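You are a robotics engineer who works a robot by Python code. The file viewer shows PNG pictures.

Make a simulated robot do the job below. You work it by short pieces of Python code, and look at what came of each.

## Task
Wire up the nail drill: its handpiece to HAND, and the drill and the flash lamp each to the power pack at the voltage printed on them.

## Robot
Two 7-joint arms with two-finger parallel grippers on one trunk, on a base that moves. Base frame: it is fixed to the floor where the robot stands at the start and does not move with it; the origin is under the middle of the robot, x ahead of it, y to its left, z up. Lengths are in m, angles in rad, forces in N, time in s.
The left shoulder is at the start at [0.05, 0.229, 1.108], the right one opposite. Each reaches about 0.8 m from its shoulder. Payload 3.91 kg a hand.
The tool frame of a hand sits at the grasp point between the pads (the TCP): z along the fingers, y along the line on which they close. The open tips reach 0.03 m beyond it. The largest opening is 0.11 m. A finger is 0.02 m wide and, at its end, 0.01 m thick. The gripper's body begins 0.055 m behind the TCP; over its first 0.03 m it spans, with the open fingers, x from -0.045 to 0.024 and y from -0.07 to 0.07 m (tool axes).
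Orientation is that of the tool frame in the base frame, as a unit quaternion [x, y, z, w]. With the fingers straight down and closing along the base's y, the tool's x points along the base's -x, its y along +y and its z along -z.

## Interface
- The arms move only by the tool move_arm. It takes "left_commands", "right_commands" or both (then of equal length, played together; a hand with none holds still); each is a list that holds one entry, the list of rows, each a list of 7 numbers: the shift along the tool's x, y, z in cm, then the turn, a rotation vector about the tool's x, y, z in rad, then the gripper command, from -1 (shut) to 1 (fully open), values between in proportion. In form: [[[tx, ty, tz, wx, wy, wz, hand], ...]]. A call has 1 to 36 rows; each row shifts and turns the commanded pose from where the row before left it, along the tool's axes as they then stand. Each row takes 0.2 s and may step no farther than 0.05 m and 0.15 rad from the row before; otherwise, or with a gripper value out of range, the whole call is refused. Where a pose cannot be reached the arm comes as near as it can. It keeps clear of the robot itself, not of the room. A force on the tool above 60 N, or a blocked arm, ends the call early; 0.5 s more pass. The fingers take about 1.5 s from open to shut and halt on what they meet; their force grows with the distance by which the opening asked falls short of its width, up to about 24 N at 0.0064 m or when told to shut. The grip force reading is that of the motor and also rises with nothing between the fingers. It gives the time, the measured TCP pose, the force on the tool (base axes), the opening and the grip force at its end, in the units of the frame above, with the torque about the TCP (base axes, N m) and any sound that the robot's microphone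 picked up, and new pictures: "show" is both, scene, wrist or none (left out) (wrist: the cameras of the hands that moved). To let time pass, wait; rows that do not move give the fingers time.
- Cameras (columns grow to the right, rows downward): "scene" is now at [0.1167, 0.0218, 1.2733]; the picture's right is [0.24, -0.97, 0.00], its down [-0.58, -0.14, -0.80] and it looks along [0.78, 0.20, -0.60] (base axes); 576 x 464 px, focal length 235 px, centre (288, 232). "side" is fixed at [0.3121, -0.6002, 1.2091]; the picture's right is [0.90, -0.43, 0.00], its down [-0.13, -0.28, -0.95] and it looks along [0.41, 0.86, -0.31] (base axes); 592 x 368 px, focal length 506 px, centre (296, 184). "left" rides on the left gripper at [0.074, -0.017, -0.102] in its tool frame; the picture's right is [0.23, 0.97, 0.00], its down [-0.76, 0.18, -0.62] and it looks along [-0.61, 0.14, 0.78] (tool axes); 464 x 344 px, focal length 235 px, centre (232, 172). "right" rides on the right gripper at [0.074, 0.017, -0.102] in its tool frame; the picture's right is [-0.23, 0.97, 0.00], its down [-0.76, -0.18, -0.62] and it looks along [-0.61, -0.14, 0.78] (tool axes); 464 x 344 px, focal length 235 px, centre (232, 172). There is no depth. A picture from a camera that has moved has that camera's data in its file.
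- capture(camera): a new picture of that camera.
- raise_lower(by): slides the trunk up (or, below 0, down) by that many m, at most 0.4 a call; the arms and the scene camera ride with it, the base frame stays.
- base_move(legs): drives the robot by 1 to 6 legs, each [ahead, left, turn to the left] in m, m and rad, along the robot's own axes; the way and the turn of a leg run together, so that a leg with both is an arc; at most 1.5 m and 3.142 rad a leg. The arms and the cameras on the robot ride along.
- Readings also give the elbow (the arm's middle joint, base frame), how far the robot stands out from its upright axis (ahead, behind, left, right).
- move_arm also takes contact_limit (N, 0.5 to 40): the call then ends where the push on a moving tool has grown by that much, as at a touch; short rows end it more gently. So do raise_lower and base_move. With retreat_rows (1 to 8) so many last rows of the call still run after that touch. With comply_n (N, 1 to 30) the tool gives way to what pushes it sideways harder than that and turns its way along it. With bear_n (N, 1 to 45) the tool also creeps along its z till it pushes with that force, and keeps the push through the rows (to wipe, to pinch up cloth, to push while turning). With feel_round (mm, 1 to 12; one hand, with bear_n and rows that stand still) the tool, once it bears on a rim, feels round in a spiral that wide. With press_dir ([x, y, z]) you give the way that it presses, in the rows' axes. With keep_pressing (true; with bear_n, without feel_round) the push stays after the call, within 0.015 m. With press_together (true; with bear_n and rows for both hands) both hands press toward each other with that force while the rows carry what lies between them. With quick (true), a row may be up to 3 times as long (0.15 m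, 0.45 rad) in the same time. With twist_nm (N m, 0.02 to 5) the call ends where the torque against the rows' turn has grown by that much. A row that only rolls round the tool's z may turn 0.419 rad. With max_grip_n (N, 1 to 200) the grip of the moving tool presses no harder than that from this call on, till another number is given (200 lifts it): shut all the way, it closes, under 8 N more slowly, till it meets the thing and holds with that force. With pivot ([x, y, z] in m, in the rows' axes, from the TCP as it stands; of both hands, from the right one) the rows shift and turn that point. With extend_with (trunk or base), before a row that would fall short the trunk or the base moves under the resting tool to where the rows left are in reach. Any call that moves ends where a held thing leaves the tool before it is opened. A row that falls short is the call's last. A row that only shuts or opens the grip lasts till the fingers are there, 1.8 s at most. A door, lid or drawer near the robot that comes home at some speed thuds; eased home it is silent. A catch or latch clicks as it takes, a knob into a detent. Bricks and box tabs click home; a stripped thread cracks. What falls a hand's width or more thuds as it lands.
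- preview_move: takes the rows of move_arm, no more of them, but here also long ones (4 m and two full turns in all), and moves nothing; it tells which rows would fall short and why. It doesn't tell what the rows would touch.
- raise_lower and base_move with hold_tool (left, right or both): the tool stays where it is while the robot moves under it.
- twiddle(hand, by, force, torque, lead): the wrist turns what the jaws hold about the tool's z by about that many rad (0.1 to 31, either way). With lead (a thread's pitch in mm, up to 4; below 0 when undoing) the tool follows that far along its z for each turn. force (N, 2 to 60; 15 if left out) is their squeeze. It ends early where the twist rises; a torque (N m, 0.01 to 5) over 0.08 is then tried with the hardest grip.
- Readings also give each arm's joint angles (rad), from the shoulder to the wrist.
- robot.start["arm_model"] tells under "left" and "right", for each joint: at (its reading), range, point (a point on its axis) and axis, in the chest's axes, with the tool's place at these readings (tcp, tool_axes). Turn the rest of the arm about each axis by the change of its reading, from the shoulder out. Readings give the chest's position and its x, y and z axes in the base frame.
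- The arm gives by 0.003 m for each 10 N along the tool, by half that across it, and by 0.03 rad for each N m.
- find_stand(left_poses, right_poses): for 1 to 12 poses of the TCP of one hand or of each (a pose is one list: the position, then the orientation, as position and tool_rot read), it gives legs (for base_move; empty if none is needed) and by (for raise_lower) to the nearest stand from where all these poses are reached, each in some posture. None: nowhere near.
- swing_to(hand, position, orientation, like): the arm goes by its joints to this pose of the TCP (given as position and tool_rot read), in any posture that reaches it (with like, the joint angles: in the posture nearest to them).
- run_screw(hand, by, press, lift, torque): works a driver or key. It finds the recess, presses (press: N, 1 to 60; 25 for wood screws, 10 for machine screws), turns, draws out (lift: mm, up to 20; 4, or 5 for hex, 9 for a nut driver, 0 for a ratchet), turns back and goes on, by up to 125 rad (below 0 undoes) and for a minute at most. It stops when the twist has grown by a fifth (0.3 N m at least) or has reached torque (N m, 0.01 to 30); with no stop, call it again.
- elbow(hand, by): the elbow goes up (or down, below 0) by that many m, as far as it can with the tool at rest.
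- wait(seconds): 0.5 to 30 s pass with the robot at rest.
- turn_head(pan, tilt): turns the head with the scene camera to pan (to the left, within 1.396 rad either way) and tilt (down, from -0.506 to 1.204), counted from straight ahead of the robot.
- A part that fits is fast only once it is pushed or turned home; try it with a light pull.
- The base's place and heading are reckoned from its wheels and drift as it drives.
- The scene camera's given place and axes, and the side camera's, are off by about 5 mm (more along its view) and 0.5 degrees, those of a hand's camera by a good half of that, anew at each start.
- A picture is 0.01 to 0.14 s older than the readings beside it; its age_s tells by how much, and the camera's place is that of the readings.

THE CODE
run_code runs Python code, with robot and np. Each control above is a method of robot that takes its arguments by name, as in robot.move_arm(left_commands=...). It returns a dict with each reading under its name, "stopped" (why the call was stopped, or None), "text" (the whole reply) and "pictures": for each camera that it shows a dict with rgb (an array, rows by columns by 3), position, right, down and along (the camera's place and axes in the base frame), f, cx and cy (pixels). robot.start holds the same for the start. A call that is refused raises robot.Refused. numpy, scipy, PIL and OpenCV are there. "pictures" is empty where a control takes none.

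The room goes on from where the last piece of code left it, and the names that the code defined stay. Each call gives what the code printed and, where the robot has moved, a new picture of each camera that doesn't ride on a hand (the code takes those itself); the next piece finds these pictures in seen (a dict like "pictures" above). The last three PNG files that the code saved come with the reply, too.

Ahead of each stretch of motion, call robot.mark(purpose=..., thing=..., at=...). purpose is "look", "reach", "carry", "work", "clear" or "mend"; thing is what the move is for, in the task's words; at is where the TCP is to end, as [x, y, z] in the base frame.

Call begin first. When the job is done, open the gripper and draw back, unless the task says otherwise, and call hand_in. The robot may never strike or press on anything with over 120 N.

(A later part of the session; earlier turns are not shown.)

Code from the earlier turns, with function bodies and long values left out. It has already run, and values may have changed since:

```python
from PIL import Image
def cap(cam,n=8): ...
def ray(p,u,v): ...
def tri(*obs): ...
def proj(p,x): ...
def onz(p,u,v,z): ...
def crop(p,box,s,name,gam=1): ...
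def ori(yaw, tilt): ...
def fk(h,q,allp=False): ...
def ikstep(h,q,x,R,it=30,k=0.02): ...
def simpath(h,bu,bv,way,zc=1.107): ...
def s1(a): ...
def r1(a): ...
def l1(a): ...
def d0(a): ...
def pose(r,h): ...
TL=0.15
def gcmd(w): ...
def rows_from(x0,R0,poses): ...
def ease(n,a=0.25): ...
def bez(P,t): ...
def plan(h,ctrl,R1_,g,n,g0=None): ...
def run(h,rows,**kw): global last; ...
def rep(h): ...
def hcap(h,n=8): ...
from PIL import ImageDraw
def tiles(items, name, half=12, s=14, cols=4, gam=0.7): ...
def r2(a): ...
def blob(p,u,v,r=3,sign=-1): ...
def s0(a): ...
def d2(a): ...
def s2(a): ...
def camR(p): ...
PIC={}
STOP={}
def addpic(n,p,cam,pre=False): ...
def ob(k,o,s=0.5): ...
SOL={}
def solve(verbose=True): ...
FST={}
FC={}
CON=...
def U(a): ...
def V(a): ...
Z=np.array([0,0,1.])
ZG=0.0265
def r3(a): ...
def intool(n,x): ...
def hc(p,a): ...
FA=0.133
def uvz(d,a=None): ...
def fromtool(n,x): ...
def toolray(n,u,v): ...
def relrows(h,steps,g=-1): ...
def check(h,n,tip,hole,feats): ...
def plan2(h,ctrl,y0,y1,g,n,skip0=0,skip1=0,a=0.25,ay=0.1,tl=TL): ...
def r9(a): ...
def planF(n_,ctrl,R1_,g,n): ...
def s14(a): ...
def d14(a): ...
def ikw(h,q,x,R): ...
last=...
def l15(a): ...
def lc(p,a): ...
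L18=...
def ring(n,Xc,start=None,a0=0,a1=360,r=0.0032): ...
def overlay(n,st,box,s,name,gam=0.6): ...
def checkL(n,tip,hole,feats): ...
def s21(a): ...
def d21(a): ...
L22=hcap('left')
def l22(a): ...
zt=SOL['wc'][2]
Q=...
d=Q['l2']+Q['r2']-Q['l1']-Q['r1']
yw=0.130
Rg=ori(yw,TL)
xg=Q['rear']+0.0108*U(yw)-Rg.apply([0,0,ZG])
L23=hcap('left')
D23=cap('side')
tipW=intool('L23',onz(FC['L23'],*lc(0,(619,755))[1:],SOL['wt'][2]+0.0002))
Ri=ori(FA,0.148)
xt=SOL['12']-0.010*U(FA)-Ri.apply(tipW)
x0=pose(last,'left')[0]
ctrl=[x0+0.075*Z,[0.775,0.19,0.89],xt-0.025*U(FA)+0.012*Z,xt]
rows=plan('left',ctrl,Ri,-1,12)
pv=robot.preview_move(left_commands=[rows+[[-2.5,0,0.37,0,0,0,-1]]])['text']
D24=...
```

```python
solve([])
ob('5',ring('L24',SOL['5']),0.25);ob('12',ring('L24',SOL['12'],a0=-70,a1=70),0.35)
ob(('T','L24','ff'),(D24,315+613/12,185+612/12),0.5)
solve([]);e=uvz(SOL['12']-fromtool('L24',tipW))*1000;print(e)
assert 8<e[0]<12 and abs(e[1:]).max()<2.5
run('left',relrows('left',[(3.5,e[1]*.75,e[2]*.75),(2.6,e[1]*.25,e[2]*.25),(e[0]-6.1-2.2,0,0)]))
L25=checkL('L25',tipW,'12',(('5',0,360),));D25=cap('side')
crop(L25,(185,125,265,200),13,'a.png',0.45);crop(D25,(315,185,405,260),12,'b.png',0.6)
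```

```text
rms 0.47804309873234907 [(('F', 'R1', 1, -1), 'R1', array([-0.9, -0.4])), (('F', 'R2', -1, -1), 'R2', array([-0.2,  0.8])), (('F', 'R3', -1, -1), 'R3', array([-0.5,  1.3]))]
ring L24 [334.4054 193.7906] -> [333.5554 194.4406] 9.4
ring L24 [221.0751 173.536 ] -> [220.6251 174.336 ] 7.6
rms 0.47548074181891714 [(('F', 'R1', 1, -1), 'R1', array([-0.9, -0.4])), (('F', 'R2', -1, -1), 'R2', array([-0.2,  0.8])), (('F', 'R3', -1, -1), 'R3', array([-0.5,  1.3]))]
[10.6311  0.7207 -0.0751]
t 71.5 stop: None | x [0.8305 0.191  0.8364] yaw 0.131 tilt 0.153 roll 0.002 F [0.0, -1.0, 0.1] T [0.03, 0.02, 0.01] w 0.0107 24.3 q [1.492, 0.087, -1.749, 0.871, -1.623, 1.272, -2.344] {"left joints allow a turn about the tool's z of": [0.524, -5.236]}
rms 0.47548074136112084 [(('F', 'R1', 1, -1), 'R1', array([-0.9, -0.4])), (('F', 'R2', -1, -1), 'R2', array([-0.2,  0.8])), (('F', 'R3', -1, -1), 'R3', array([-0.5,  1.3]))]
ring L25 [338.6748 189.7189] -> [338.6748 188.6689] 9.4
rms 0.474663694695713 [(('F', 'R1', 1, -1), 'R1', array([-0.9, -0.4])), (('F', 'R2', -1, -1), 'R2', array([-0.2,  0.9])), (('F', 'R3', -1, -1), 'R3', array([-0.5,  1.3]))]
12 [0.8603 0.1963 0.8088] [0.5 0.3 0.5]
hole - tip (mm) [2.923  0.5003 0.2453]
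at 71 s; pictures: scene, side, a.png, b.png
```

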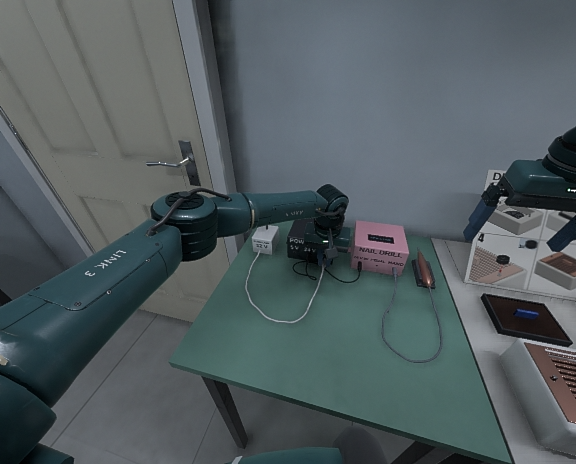

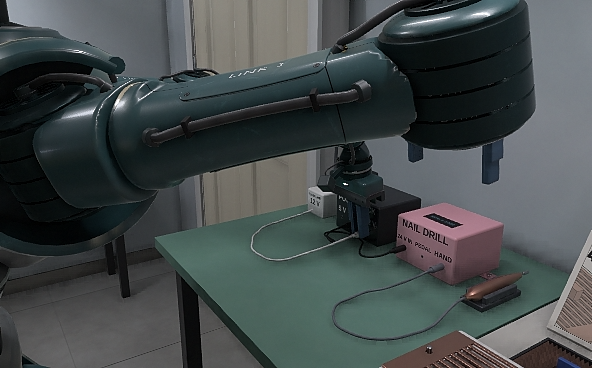

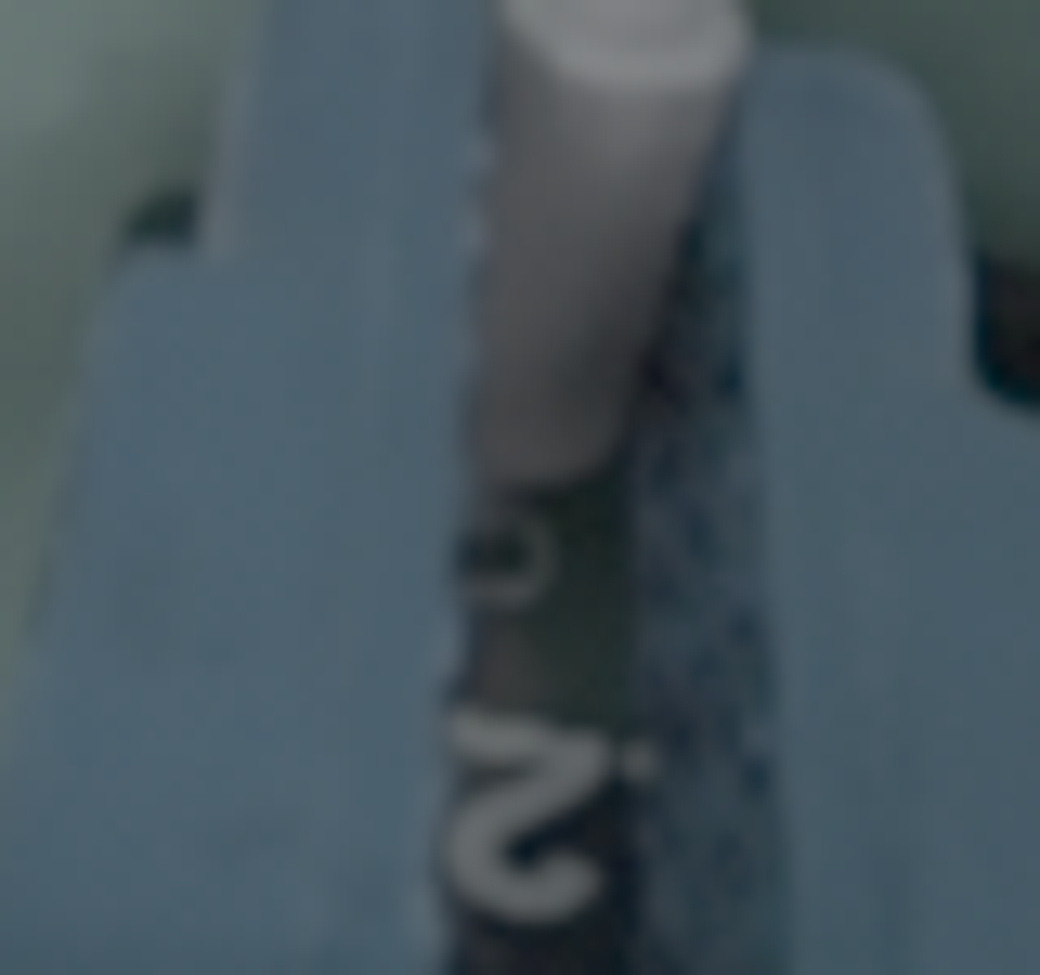

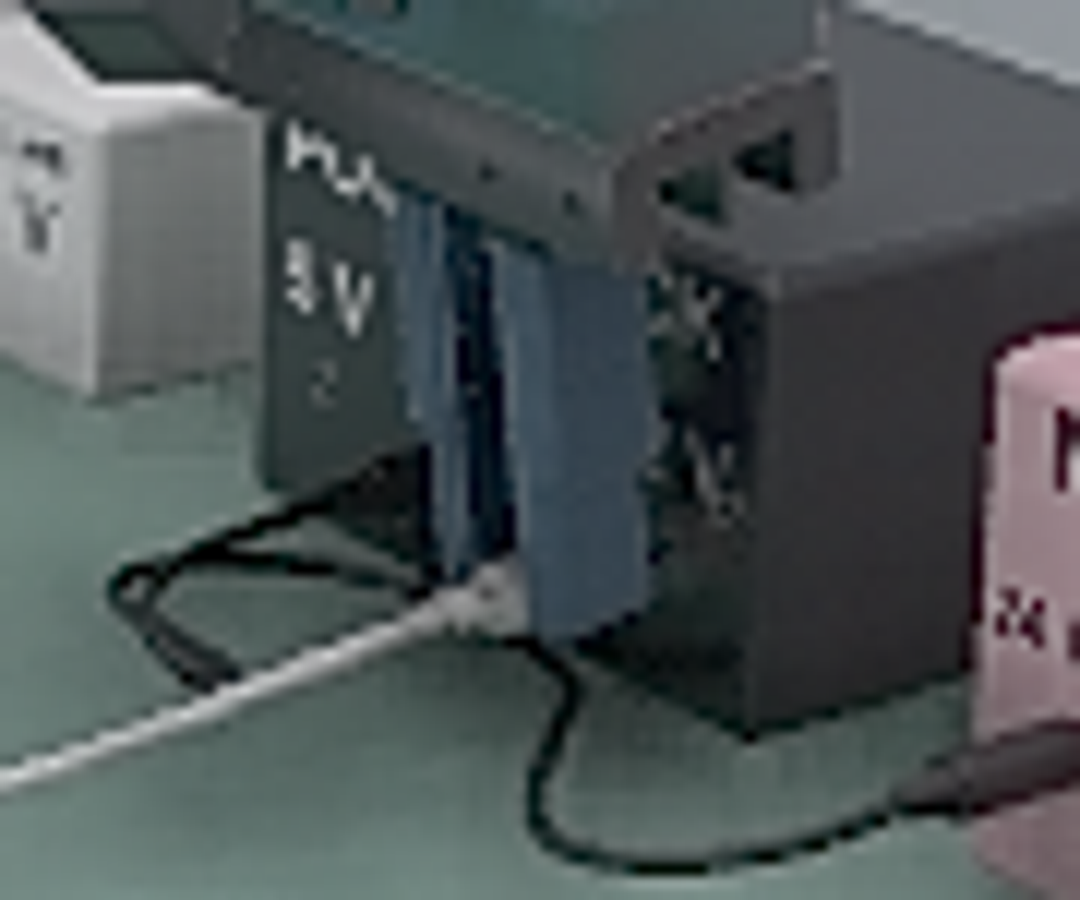

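```python
x0=pose(last,'left')[0]
robot.mark(purpose="work",thing="push flash lamp's plug into the power pack's 12 V",at=list(x0+0.0115*U(FA)))
run('left',relrows('left',[(1.2,0.45,0.15),(1.4,0.1,0),(1.5,0,0),(1.5,0,0)]),contact_limit=7)
if not last['stopped'] and np.linalg.norm(last['left_contact_force'])<5.5:
    run('left',relrows('left',[(1.7,0,0)]*4+[(1.2,0,0)]*3+[(0,0,0)]*2),contact_limit=26)
L26=checkL('L26',tipW,'12',(('5',0,360),));D26=cap('side')
crop(L26,(145,70,295,200),8,'a.png',0.5);crop(D26,(315,185,405,260),12,'b.png',0.6)
```

```text
t 72.5 stop: stopped in row 3 (left hand): the force on the tool changed by as much as was asked; the commanded pose now lies on the row's line, as far along as the tool got | x [0.8327 0.1927 0.8372] yaw 0.133 tilt 0.155 roll 0.002 F [-0.4, -0.1, 0.7] T [0.03, -0.02, 0.02] w 0.0107 23.9 q [1.492, 0.084, -1.749, 0.86, -1.623, 1.271, -2.351] {"left joints allow a turn about the tool's z of": [0.524, -5.411], 'stopped in row 3 (left hand)': "the force on the tool changed by as much as was asked; the commanded pose now lies on the row's line, as far along as the tool got"}
rms 0.474663694695713 [(('F', 'R1', 1, -1), 'R1', array([-0.9, -0.4])), (('F', 'R2', -1, -1), 'R2', array([-0.2,  0.9])), (('F', 'R3', -1, -1), 'R3', array([-0.5,  1.3]))]
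ring L26 [339.081  186.6748] -> [339.231  186.4248] 9.1
rms 0.4732083300088923 [(('F', 'R1', 1, -1), 'R1', array([-0.9, -0.4])), (('F', 'R2', -1, -1), 'R2', array([-0.2,  0.9])), (('F', 'R3', -1, -1), 'R3', array([-0.5,  1.3]))]
12 [0.8603 0.1963 0.8087] [0.5 0.3 0.5]
hole - tip (mm) [ 0.7909 -0.0946 -0.391 ]
at 72 s; pictures: scene, side, a.png, b.png
```

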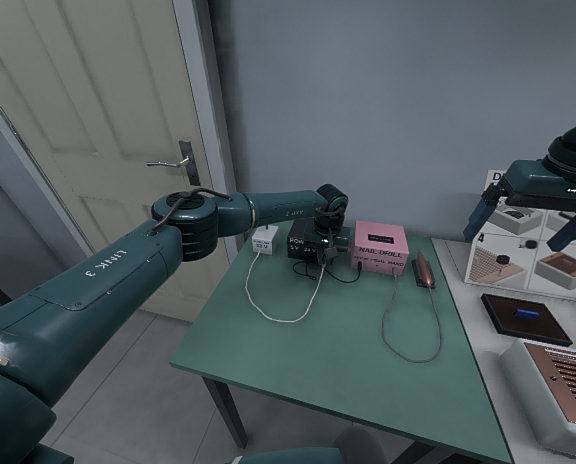

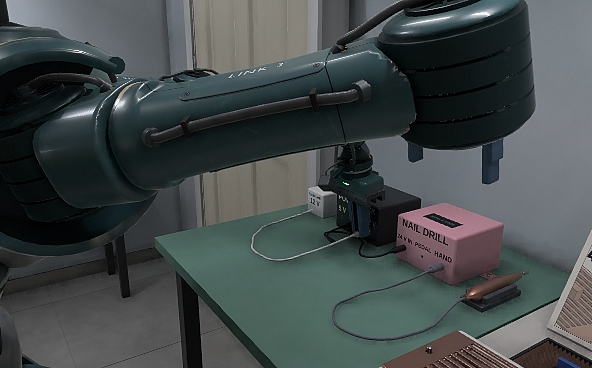

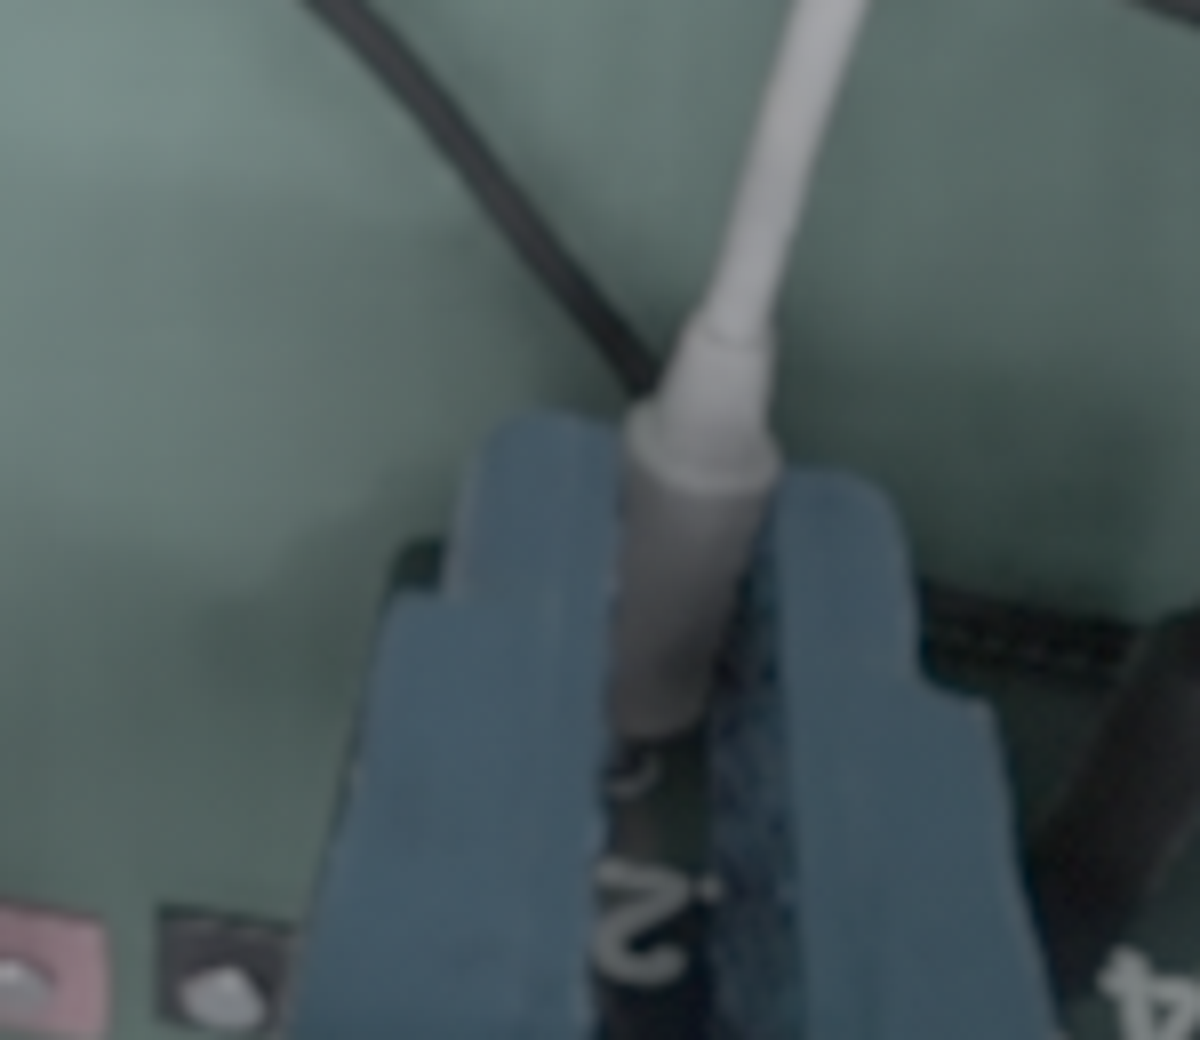

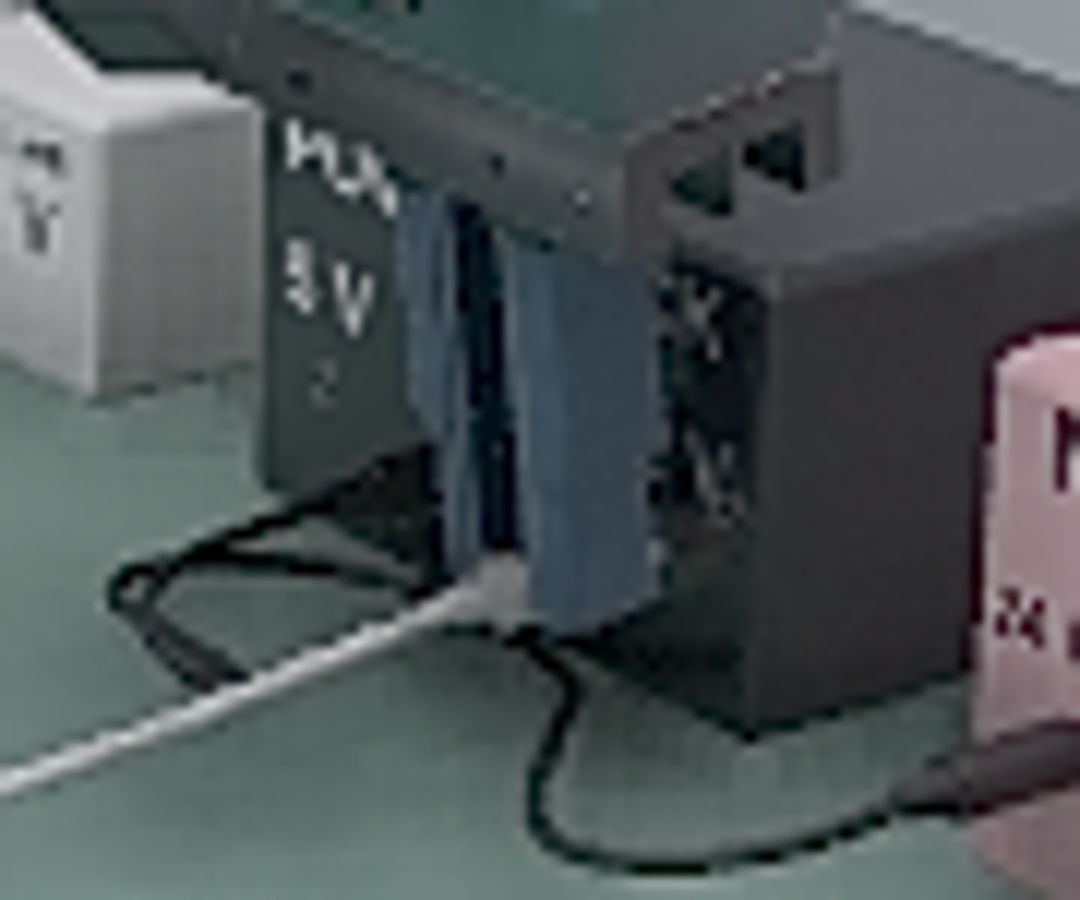

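```python
addpic('D26',D26,'side');addpic('D25',D25,'side');R26=hcap('right');addpic('R26',R26,'right')
ob('12',ring('L26',SOL['12'],a0=0,a1=95),0.4);ob('12',ring('L25',SOL['12'],a0=-20,a1=90),0.4);solve([])
print('hole - tip',uvz(SOL['12']-fromtool('L26',tipW))*1000)
axT=FST['L23'][1].T@U(0.130)
def plugov(n,st,box,s,gam=0.6):
    im=crop(PIC[n],box,s,None,gam);d=ImageDraw.Draw(im);ey=np.array([0,1.,0]);ez=np.cross(axT,ey);an=np.linspace(0,2*np.pi,30)
    for back,r_ in ((0,.00275),(.0082,.006),(.0342,.006),(.0446,.0028)):
        d.line([tuple((proj(FC[n],fromtool(st,tipW-back*axT+r_*(np.cos(a)*ey+np.sin(a)*ez)))-box[:2])*s) for a in an],fill='red')
    d.line([tuple((proj(FC[n],SOL['12']+.0032*(np.cos(a)*V(FA)+np.sin(a)*Z))-box[:2])*s) for a in an],fill='yellow')
    return im
ims=[plugov('D23','L23',(288,222,320,246),20),plugov('D24','L24',(344,222,376,246),20),plugov('D25','L25',(344,222,376,246),20),plugov('D26','L26',(344,222,376,246),20)]
out=Image.new('RGB',(1280,960))
for i,im in enumerate(ims): out.paste(im,(i%2*640,i//2*480))
out.save('a.png')
out=Image.new('RGB',(1300,1040));out.paste(plugov('L26','L26',(205,100,255,180),13,0.45),(0,0));out.paste(plugov('L23','L23',(205,100,255,180),13,0.45),(650,0));out.save('b.png')
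plugov('R26','L26',(404,30,464,90),16,0.5).save('c.png')
```

```text
ring L26 [222.0654 164.7126] -> [222.1154 165.2126] 6.0
ring L25 [222.2447 167.5144] -> [222.2947 167.2644] 5.4
rms 0.4732858477278904 [(('F', 'R1', 1, -1), 'R1', array([-0.9, -0.4])), (('F', 'R2', -1, -1), 'R2', array([-0.2,  0.9])), (('F', 'R3', -1, -1), 'R3', array([-0.5,  1.3]))]
hole - tip [ 0.9262 -0.0302 -0.3373]
at 72 s; pictures: a.png, b.png, c.png
```

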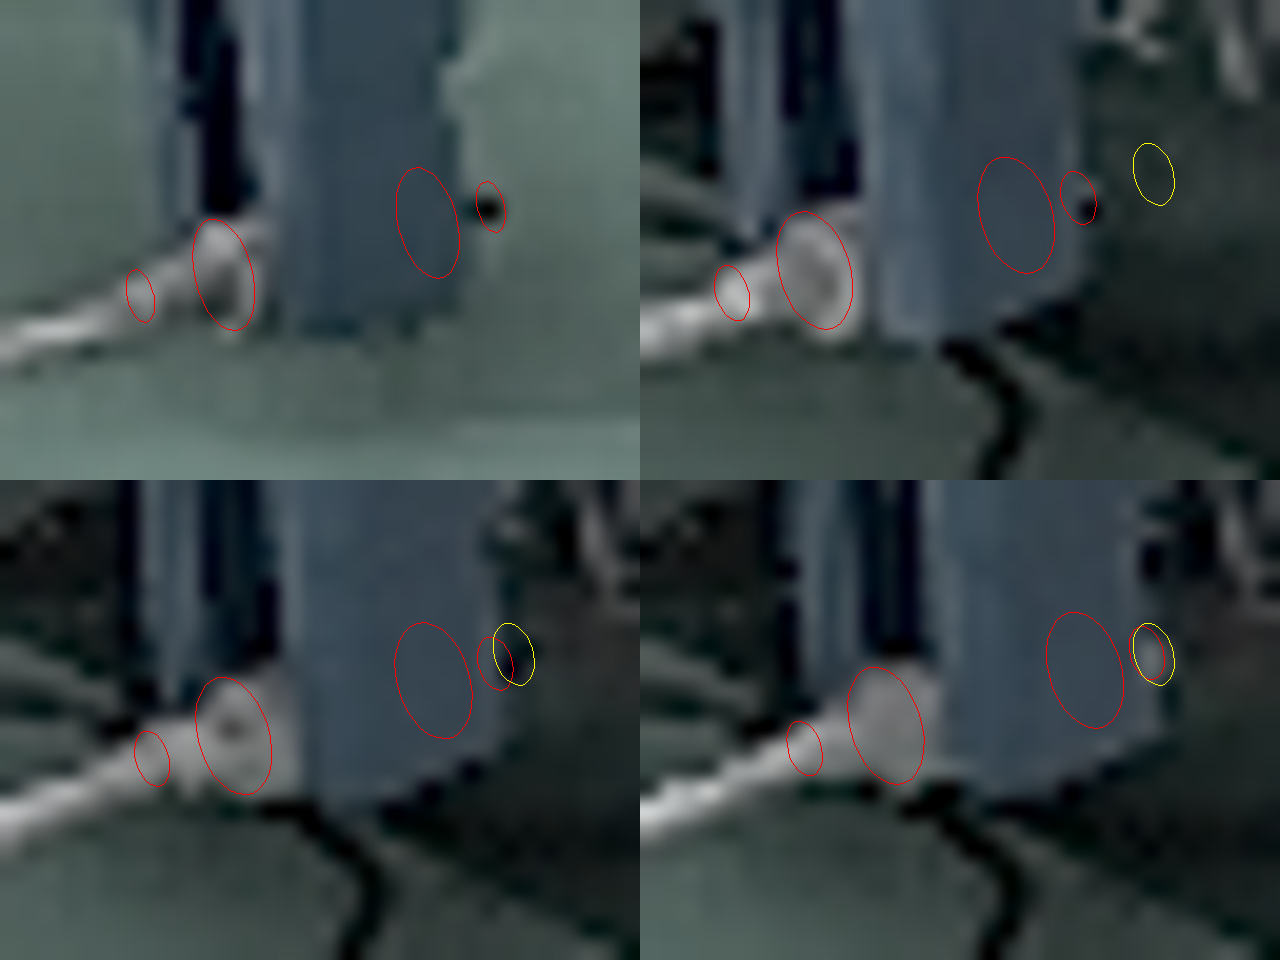

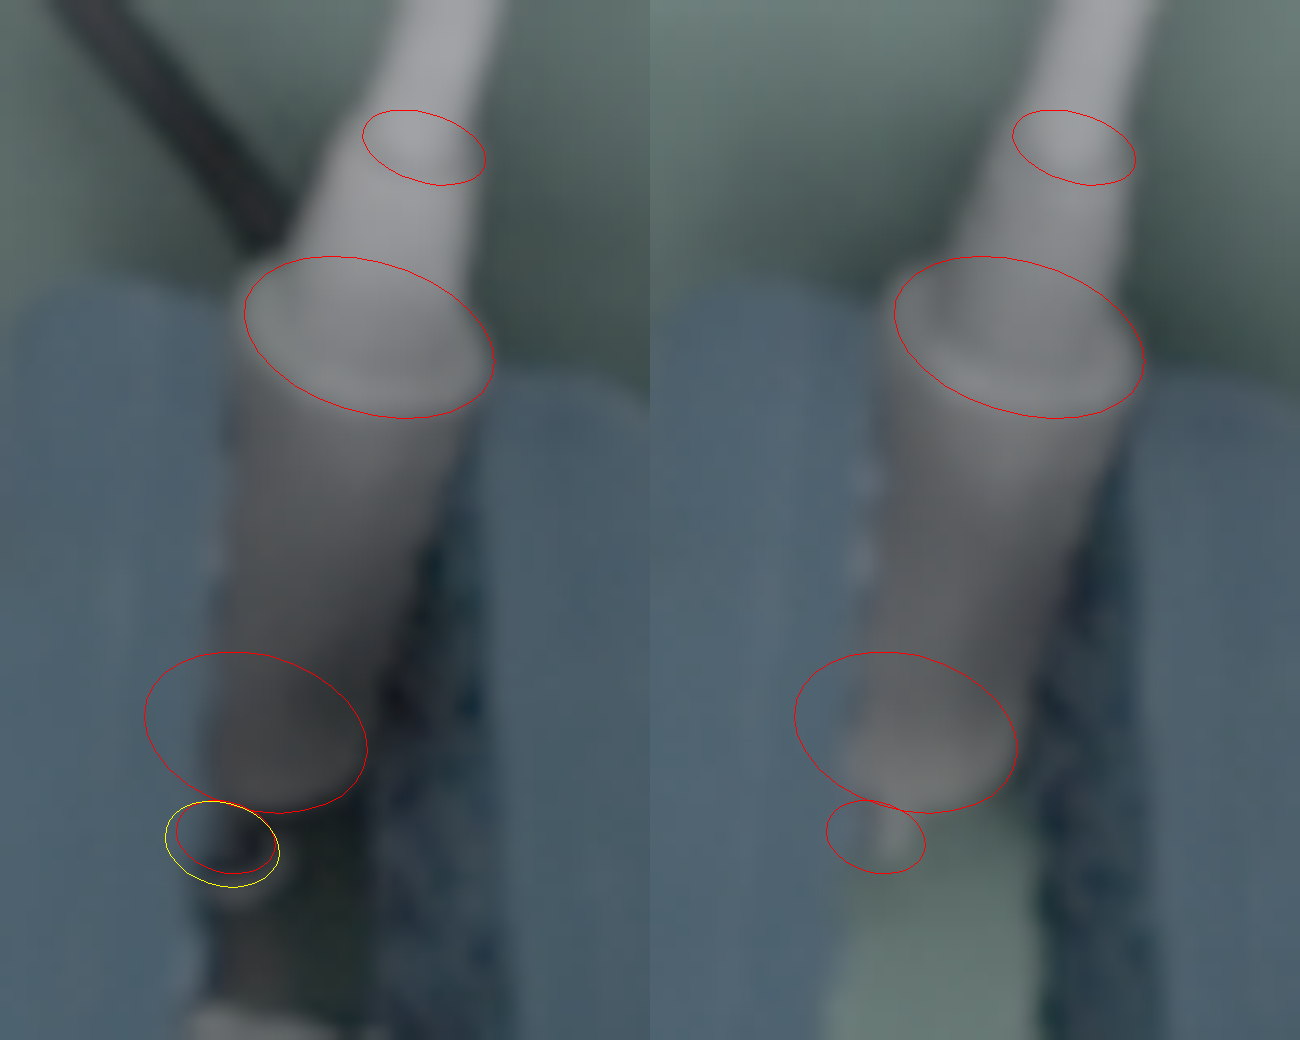

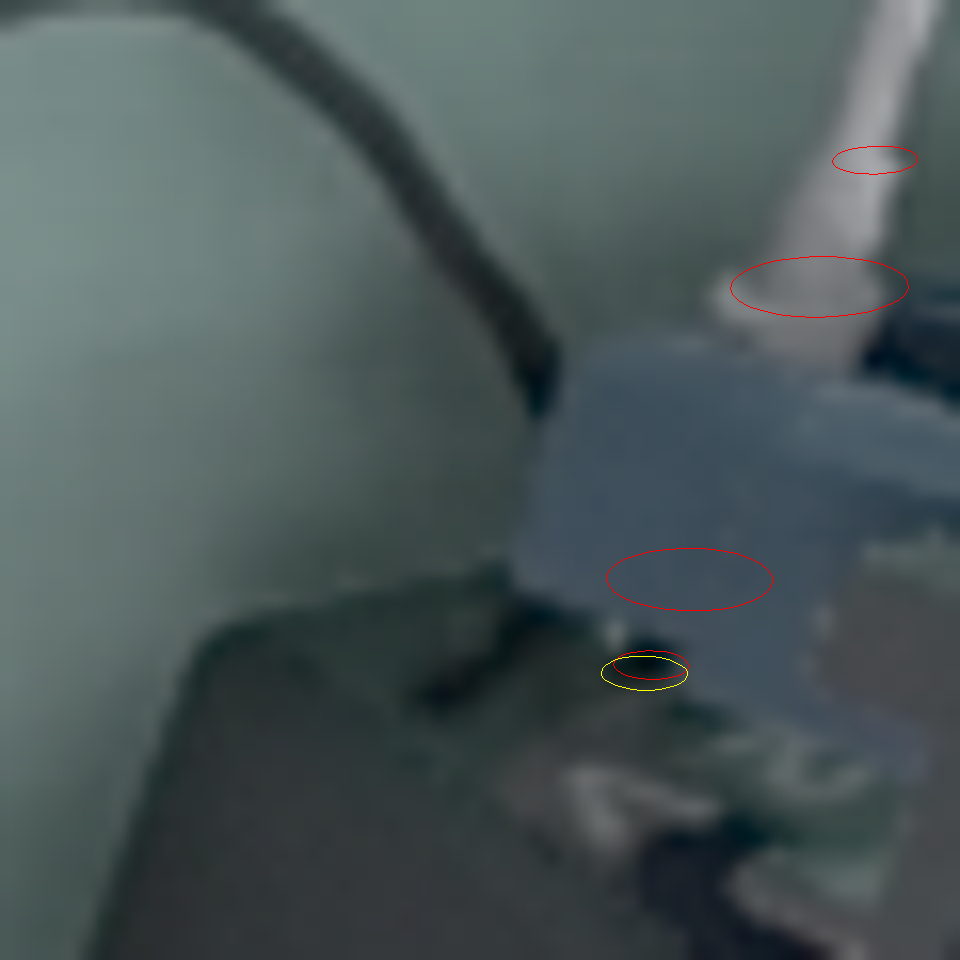

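```python
tipW=intool('L23',onz(FC['L23'],*lc(0,(613,758))[1:],SOL['wt'][2]));print(tipW)
run('left',relrows('left',[(0,0.6,0.15),(0.8,0,0),(1.0,0,0),(1.0,0,0)]),contact_limit=8)
L27=checkL('L27',tipW,'12',(('5',0,360),));e=uvz(SOL['12']-fromtool('L27',tipW))*1000
if not last['stopped'] and e[0]<-0.7:
    run('left',relrows('left',[(1.7,0,0)]*4+[(1.2,0,0)]*3+[(0,0,0)]*2),contact_limit=26)
    L27=checkL('L28',tipW,'12',(('5',0,360),))
D27=cap('side')
crop(L27,(145,70,295,200),8,'a.png',0.5);crop(D27,(315,185,405,260),12,'b.png',0.6)
```

```text
[-0.0227 -0.0002  0.0317]
t 73.5 stop: None | x [0.8345 0.1935 0.8372] yaw 0.129 tilt 0.149 roll 0.000 F [-1.6, -2.0, -0.3] T [-0.03, 0.06, -0.03] w 0.0107 23.5 q [1.491, 0.079, -1.745, 0.845, -1.616, 1.274, -2.367] {"left joints allow a turn about the tool's z of": [0.524, -5.411]}
rms 0.4732858470285247 [(('F', 'R1', 1, -1), 'R1', array([-0.9, -0.4])), (('F', 'R2', -1, -1), 'R2', array([-0.2,  0.9])), (('F', 'R3', -1, -1), 'R3', array([-0.5,  1.3]))]
ring L27 [340.0265 184.9154] -> [340.3265 185.2654] 9.6
rms 0.47163694221679425 [(('F', 'R1', 1, -1), 'R1', array([-0.9, -0.4])), (('F', 'R2', -1, -1), 'R2', array([-0.2,  0.9])), (('F', 'R3', -1, -1), 'R3', array([-0.5,  1.3]))]
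12 [0.8603 0.1963 0.8088] [0.5 0.3 0.5]
hole - tip (mm) [-1.3021  0.1483 -0.2048]
t 75.5 stop: None | x [0.8433 0.1938 0.8371] yaw 0.131 tilt 0.143 roll 0.001 F [-10.3, -2.4, 3.0] T [-0.06, 0.28, -0.01] w 0.0107 23.9 q [1.482, 0.035, -1.735, 0.744, -1.602, 1.285, -2.428] {'left_mean force': [-10.21, -1.68, 2.36], 'right_mean force': [-0.08, -0.07, -0.03], "left joints allow a turn about the tool's z of": [0.524, -5.411], 'heard': 'snap'}
rms 0.4716369418203582 [(('F', 'R1', 1, -1), 'R1', array([-0.9, -0.4])), (('F', 'R2', -1, -1), 'R2', array([-0.2,  0.9])), (('F', 'R3', -1, -1), 'R3', array([-0.5,  1.3]))]
ring L28 [346.1727 178.6694] -> [346.3727 178.3194] 9.4
rms 0.4702034684744206 [(('F', 'R1', 1, -1), 'R1', array([-0.9, -0.4])), (('F', 'R2', -1, -1), 'R2', array([-0.2,  0.9])), (('F', 'R3', -1, -1), 'R3', array([-0.5,  1.3]))]
12 [0.8603 0.1963 0.8088] [0.5 0.3 0.5]
hole - tip (mm) [-9.651   0.0727  0.0655]
at 76 s; pictures: scene, side, a.png, b.png
```

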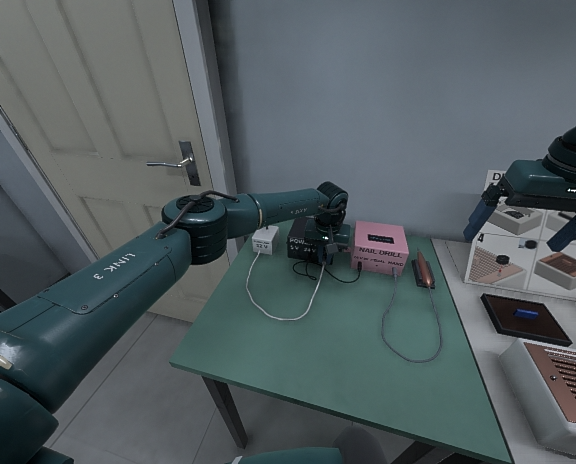

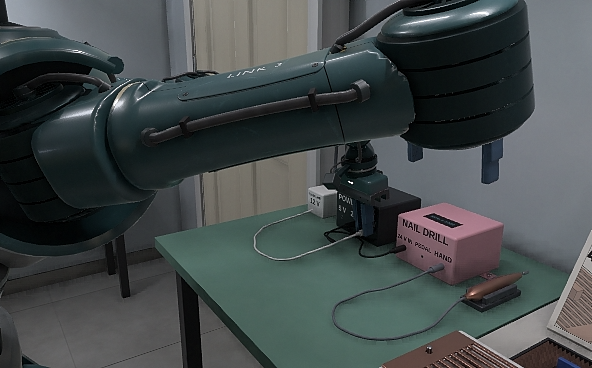

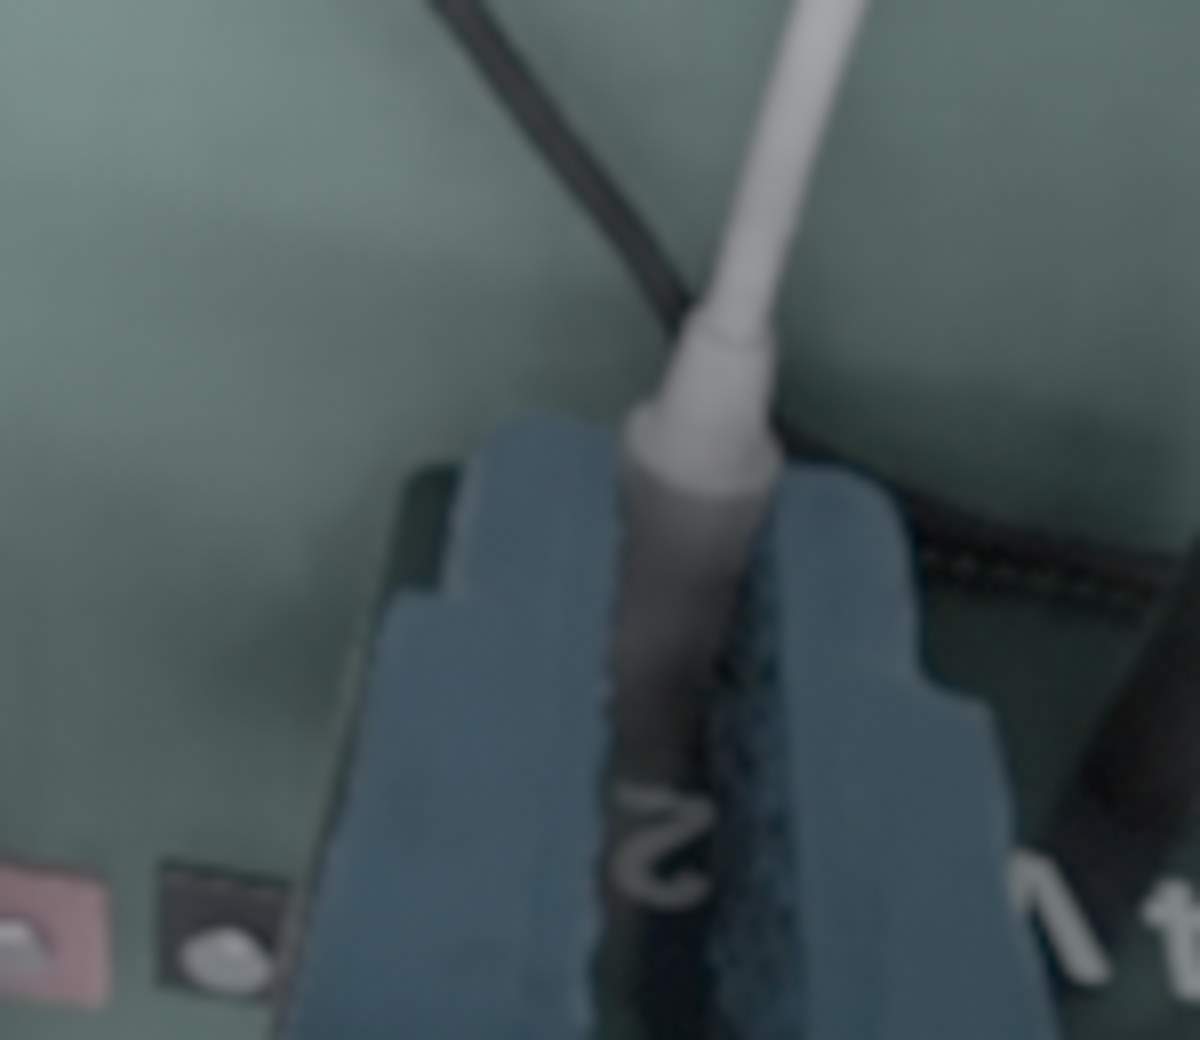

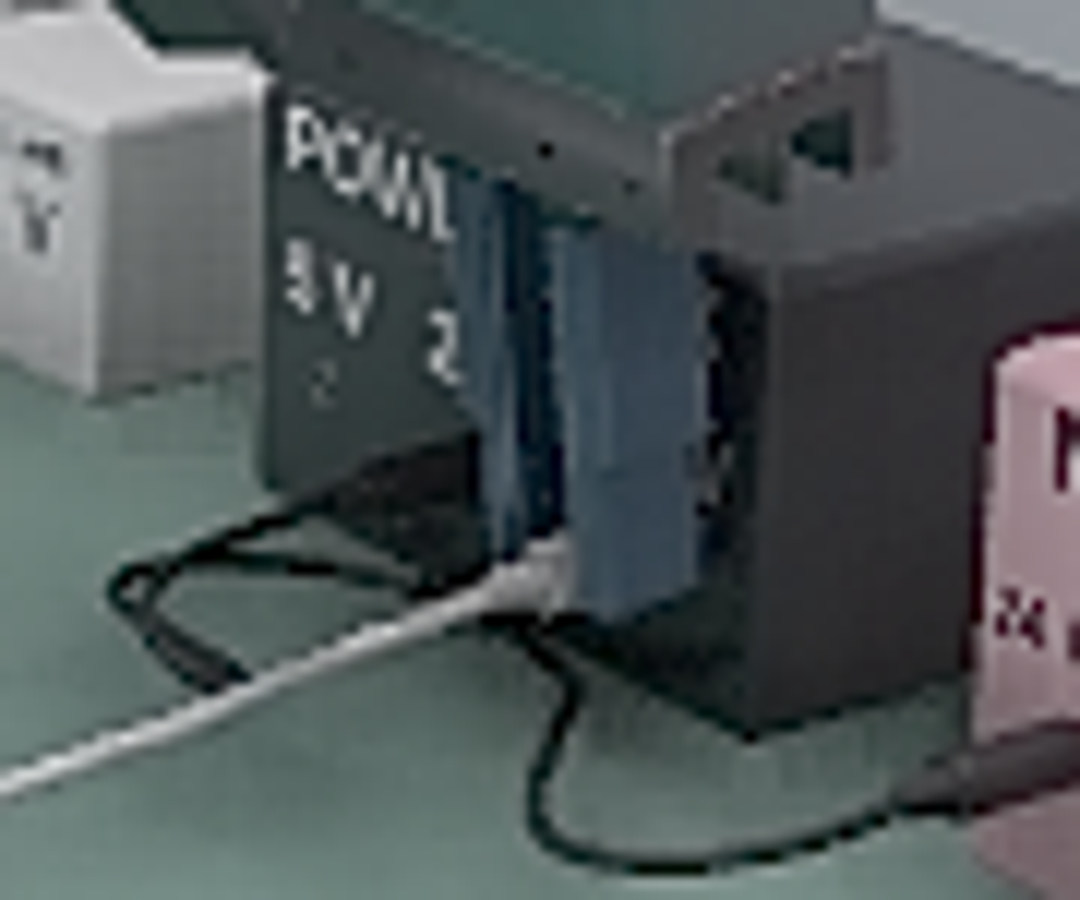

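```python
robot.mark(purpose="work",thing="light pull on the flash lamp's plug",at=list(pose(last,'left')[0]-0.001*U(FA)))
run('left',relrows('left',[(-2.1,0,0),(-1.9,0,0),(-1.4,0,0)]+[(0,0,0)]*3))
L29=checkL('L29',tipW,'12',(('5',0,360),))
```

```text
t 76.8 stop: None | x [0.8429 0.1938 0.8368] yaw 0.128 tilt 0.158 roll -0.002 F [2.8, -1.9, 1.1] T [-0.07, -0.1, 0.0] w 0.0107 23.8 q [1.485, 0.056, -1.74, 0.787, -1.614, 1.269, -2.398] {'left_mean force': [3.1, -2.12, 1.1], 'right_mean force': [-0.02, 0.14, -0.25], "left joints allow a turn about the tool's z of": [0.524, -5.411]}
rms 0.47020346831797677 [(('F', 'R1', 1, -1), 'R1', array([-0.9, -0.4])), (('F', 'R2', -1, -1), 'R2', array([-0.2,  0.9])), (('F', 'R3', -1, -1), 'R3', array([-0.5,  1.3]))]
ring L29 [347.5903 178.1905] -> [346.3903 178.7905] 10.2
rms 0.46978394671158513 [(('F', 'R1', 1, -1), 'R1', array([-0.9, -0.4])), (('F', 'R2', -1, -1), 'R2', array([-0.2,  0.9])), (('F', 'R3', -1, -1), 'R3', array([-0.5,  1.3]))]
12 [0.8603 0.1963 0.8088] [0.4 0.2 0.5]
hole - tip (mm) [-9.1942  0.4101 -0.4255]
at 77 s; pictures: scene, side
```

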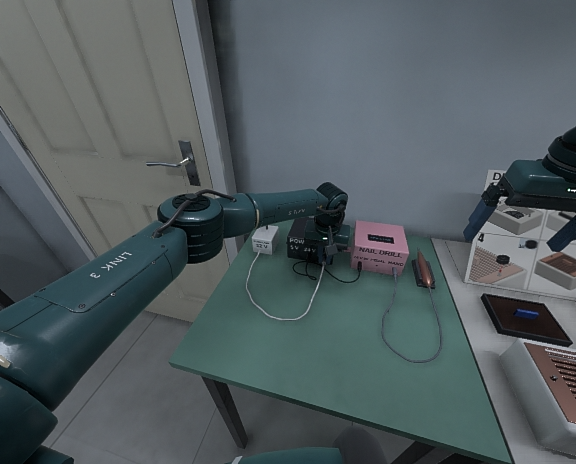

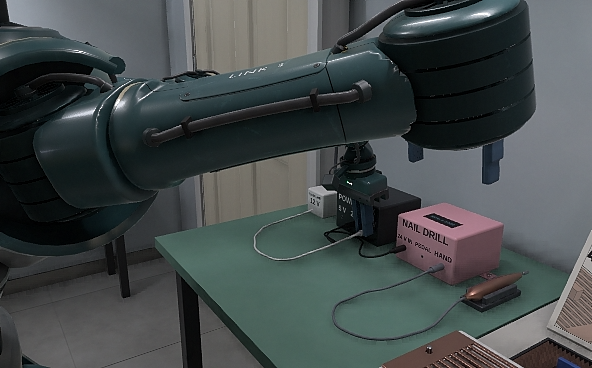

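```python
x0=pose(last,'left')[0];xpark=np.array([0.68,0.26,1.06])
robot.mark(purpose="clear",thing="flash lamp's plug",at=list(xpark))
run('left',[[0,0,0,0,0,0,gcmd(0.027)]])
rows=plan('left',[x0+0.10*Z-0.03*U(FA),[0.76,0.21,1.02],xpark],ori(FA,TL),gcmd(0.027),12)
for r_ in rows[4:]: r_[6]=1.0
pv=robot.preview_move(left_commands=[rows])['text'];print(pv)
if pv.startswith('every row'): run('left',rows)
DF=cap('side');SF=cap('scene');LF=hcap('left');RF=hcap('right')
crop(DF,(295,170,535,320),6,'a.png',0.65);crop(SF,(235,185,455,375),6,'b.png',0.65);crop(RF,(240,0,464,160),6,'c.png',0.65)
```

```text
t 77.8 stop: None | x [0.8429 0.194  0.8368] yaw 0.128 tilt 0.158 roll -0.002 F [0.2, 0.6, 0.3] T [-0.01, -0.02, 0.0] w 0.0269 0.0 q [1.485, 0.054, -1.74, 0.785, -1.614, 1.269, -2.4] {'left_mean force': [0.44, -0.13, 0.14], 'right_mean force': [0.31, -0.08, 0.07], "left joints allow a turn about the tool's z of": [0.524, -5.411]}
every row is in reach
t 80.7 stop: None | x [0.6776 0.2601 1.06  ] yaw 0.141 tilt 0.147 roll 0.002 F [-0.2, 0.4, -0.3] T [0.04, 0.03, 0.0] w 0.1102 0.0 q [1.904, 0.614, -1.555, 1.724, -1.401, 1.67, -2.032] {"left joints allow a turn about the tool's z of": [0.873, -5.411]}
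at 81 s; pictures: scene, side, a.png, b.png, c.png
```

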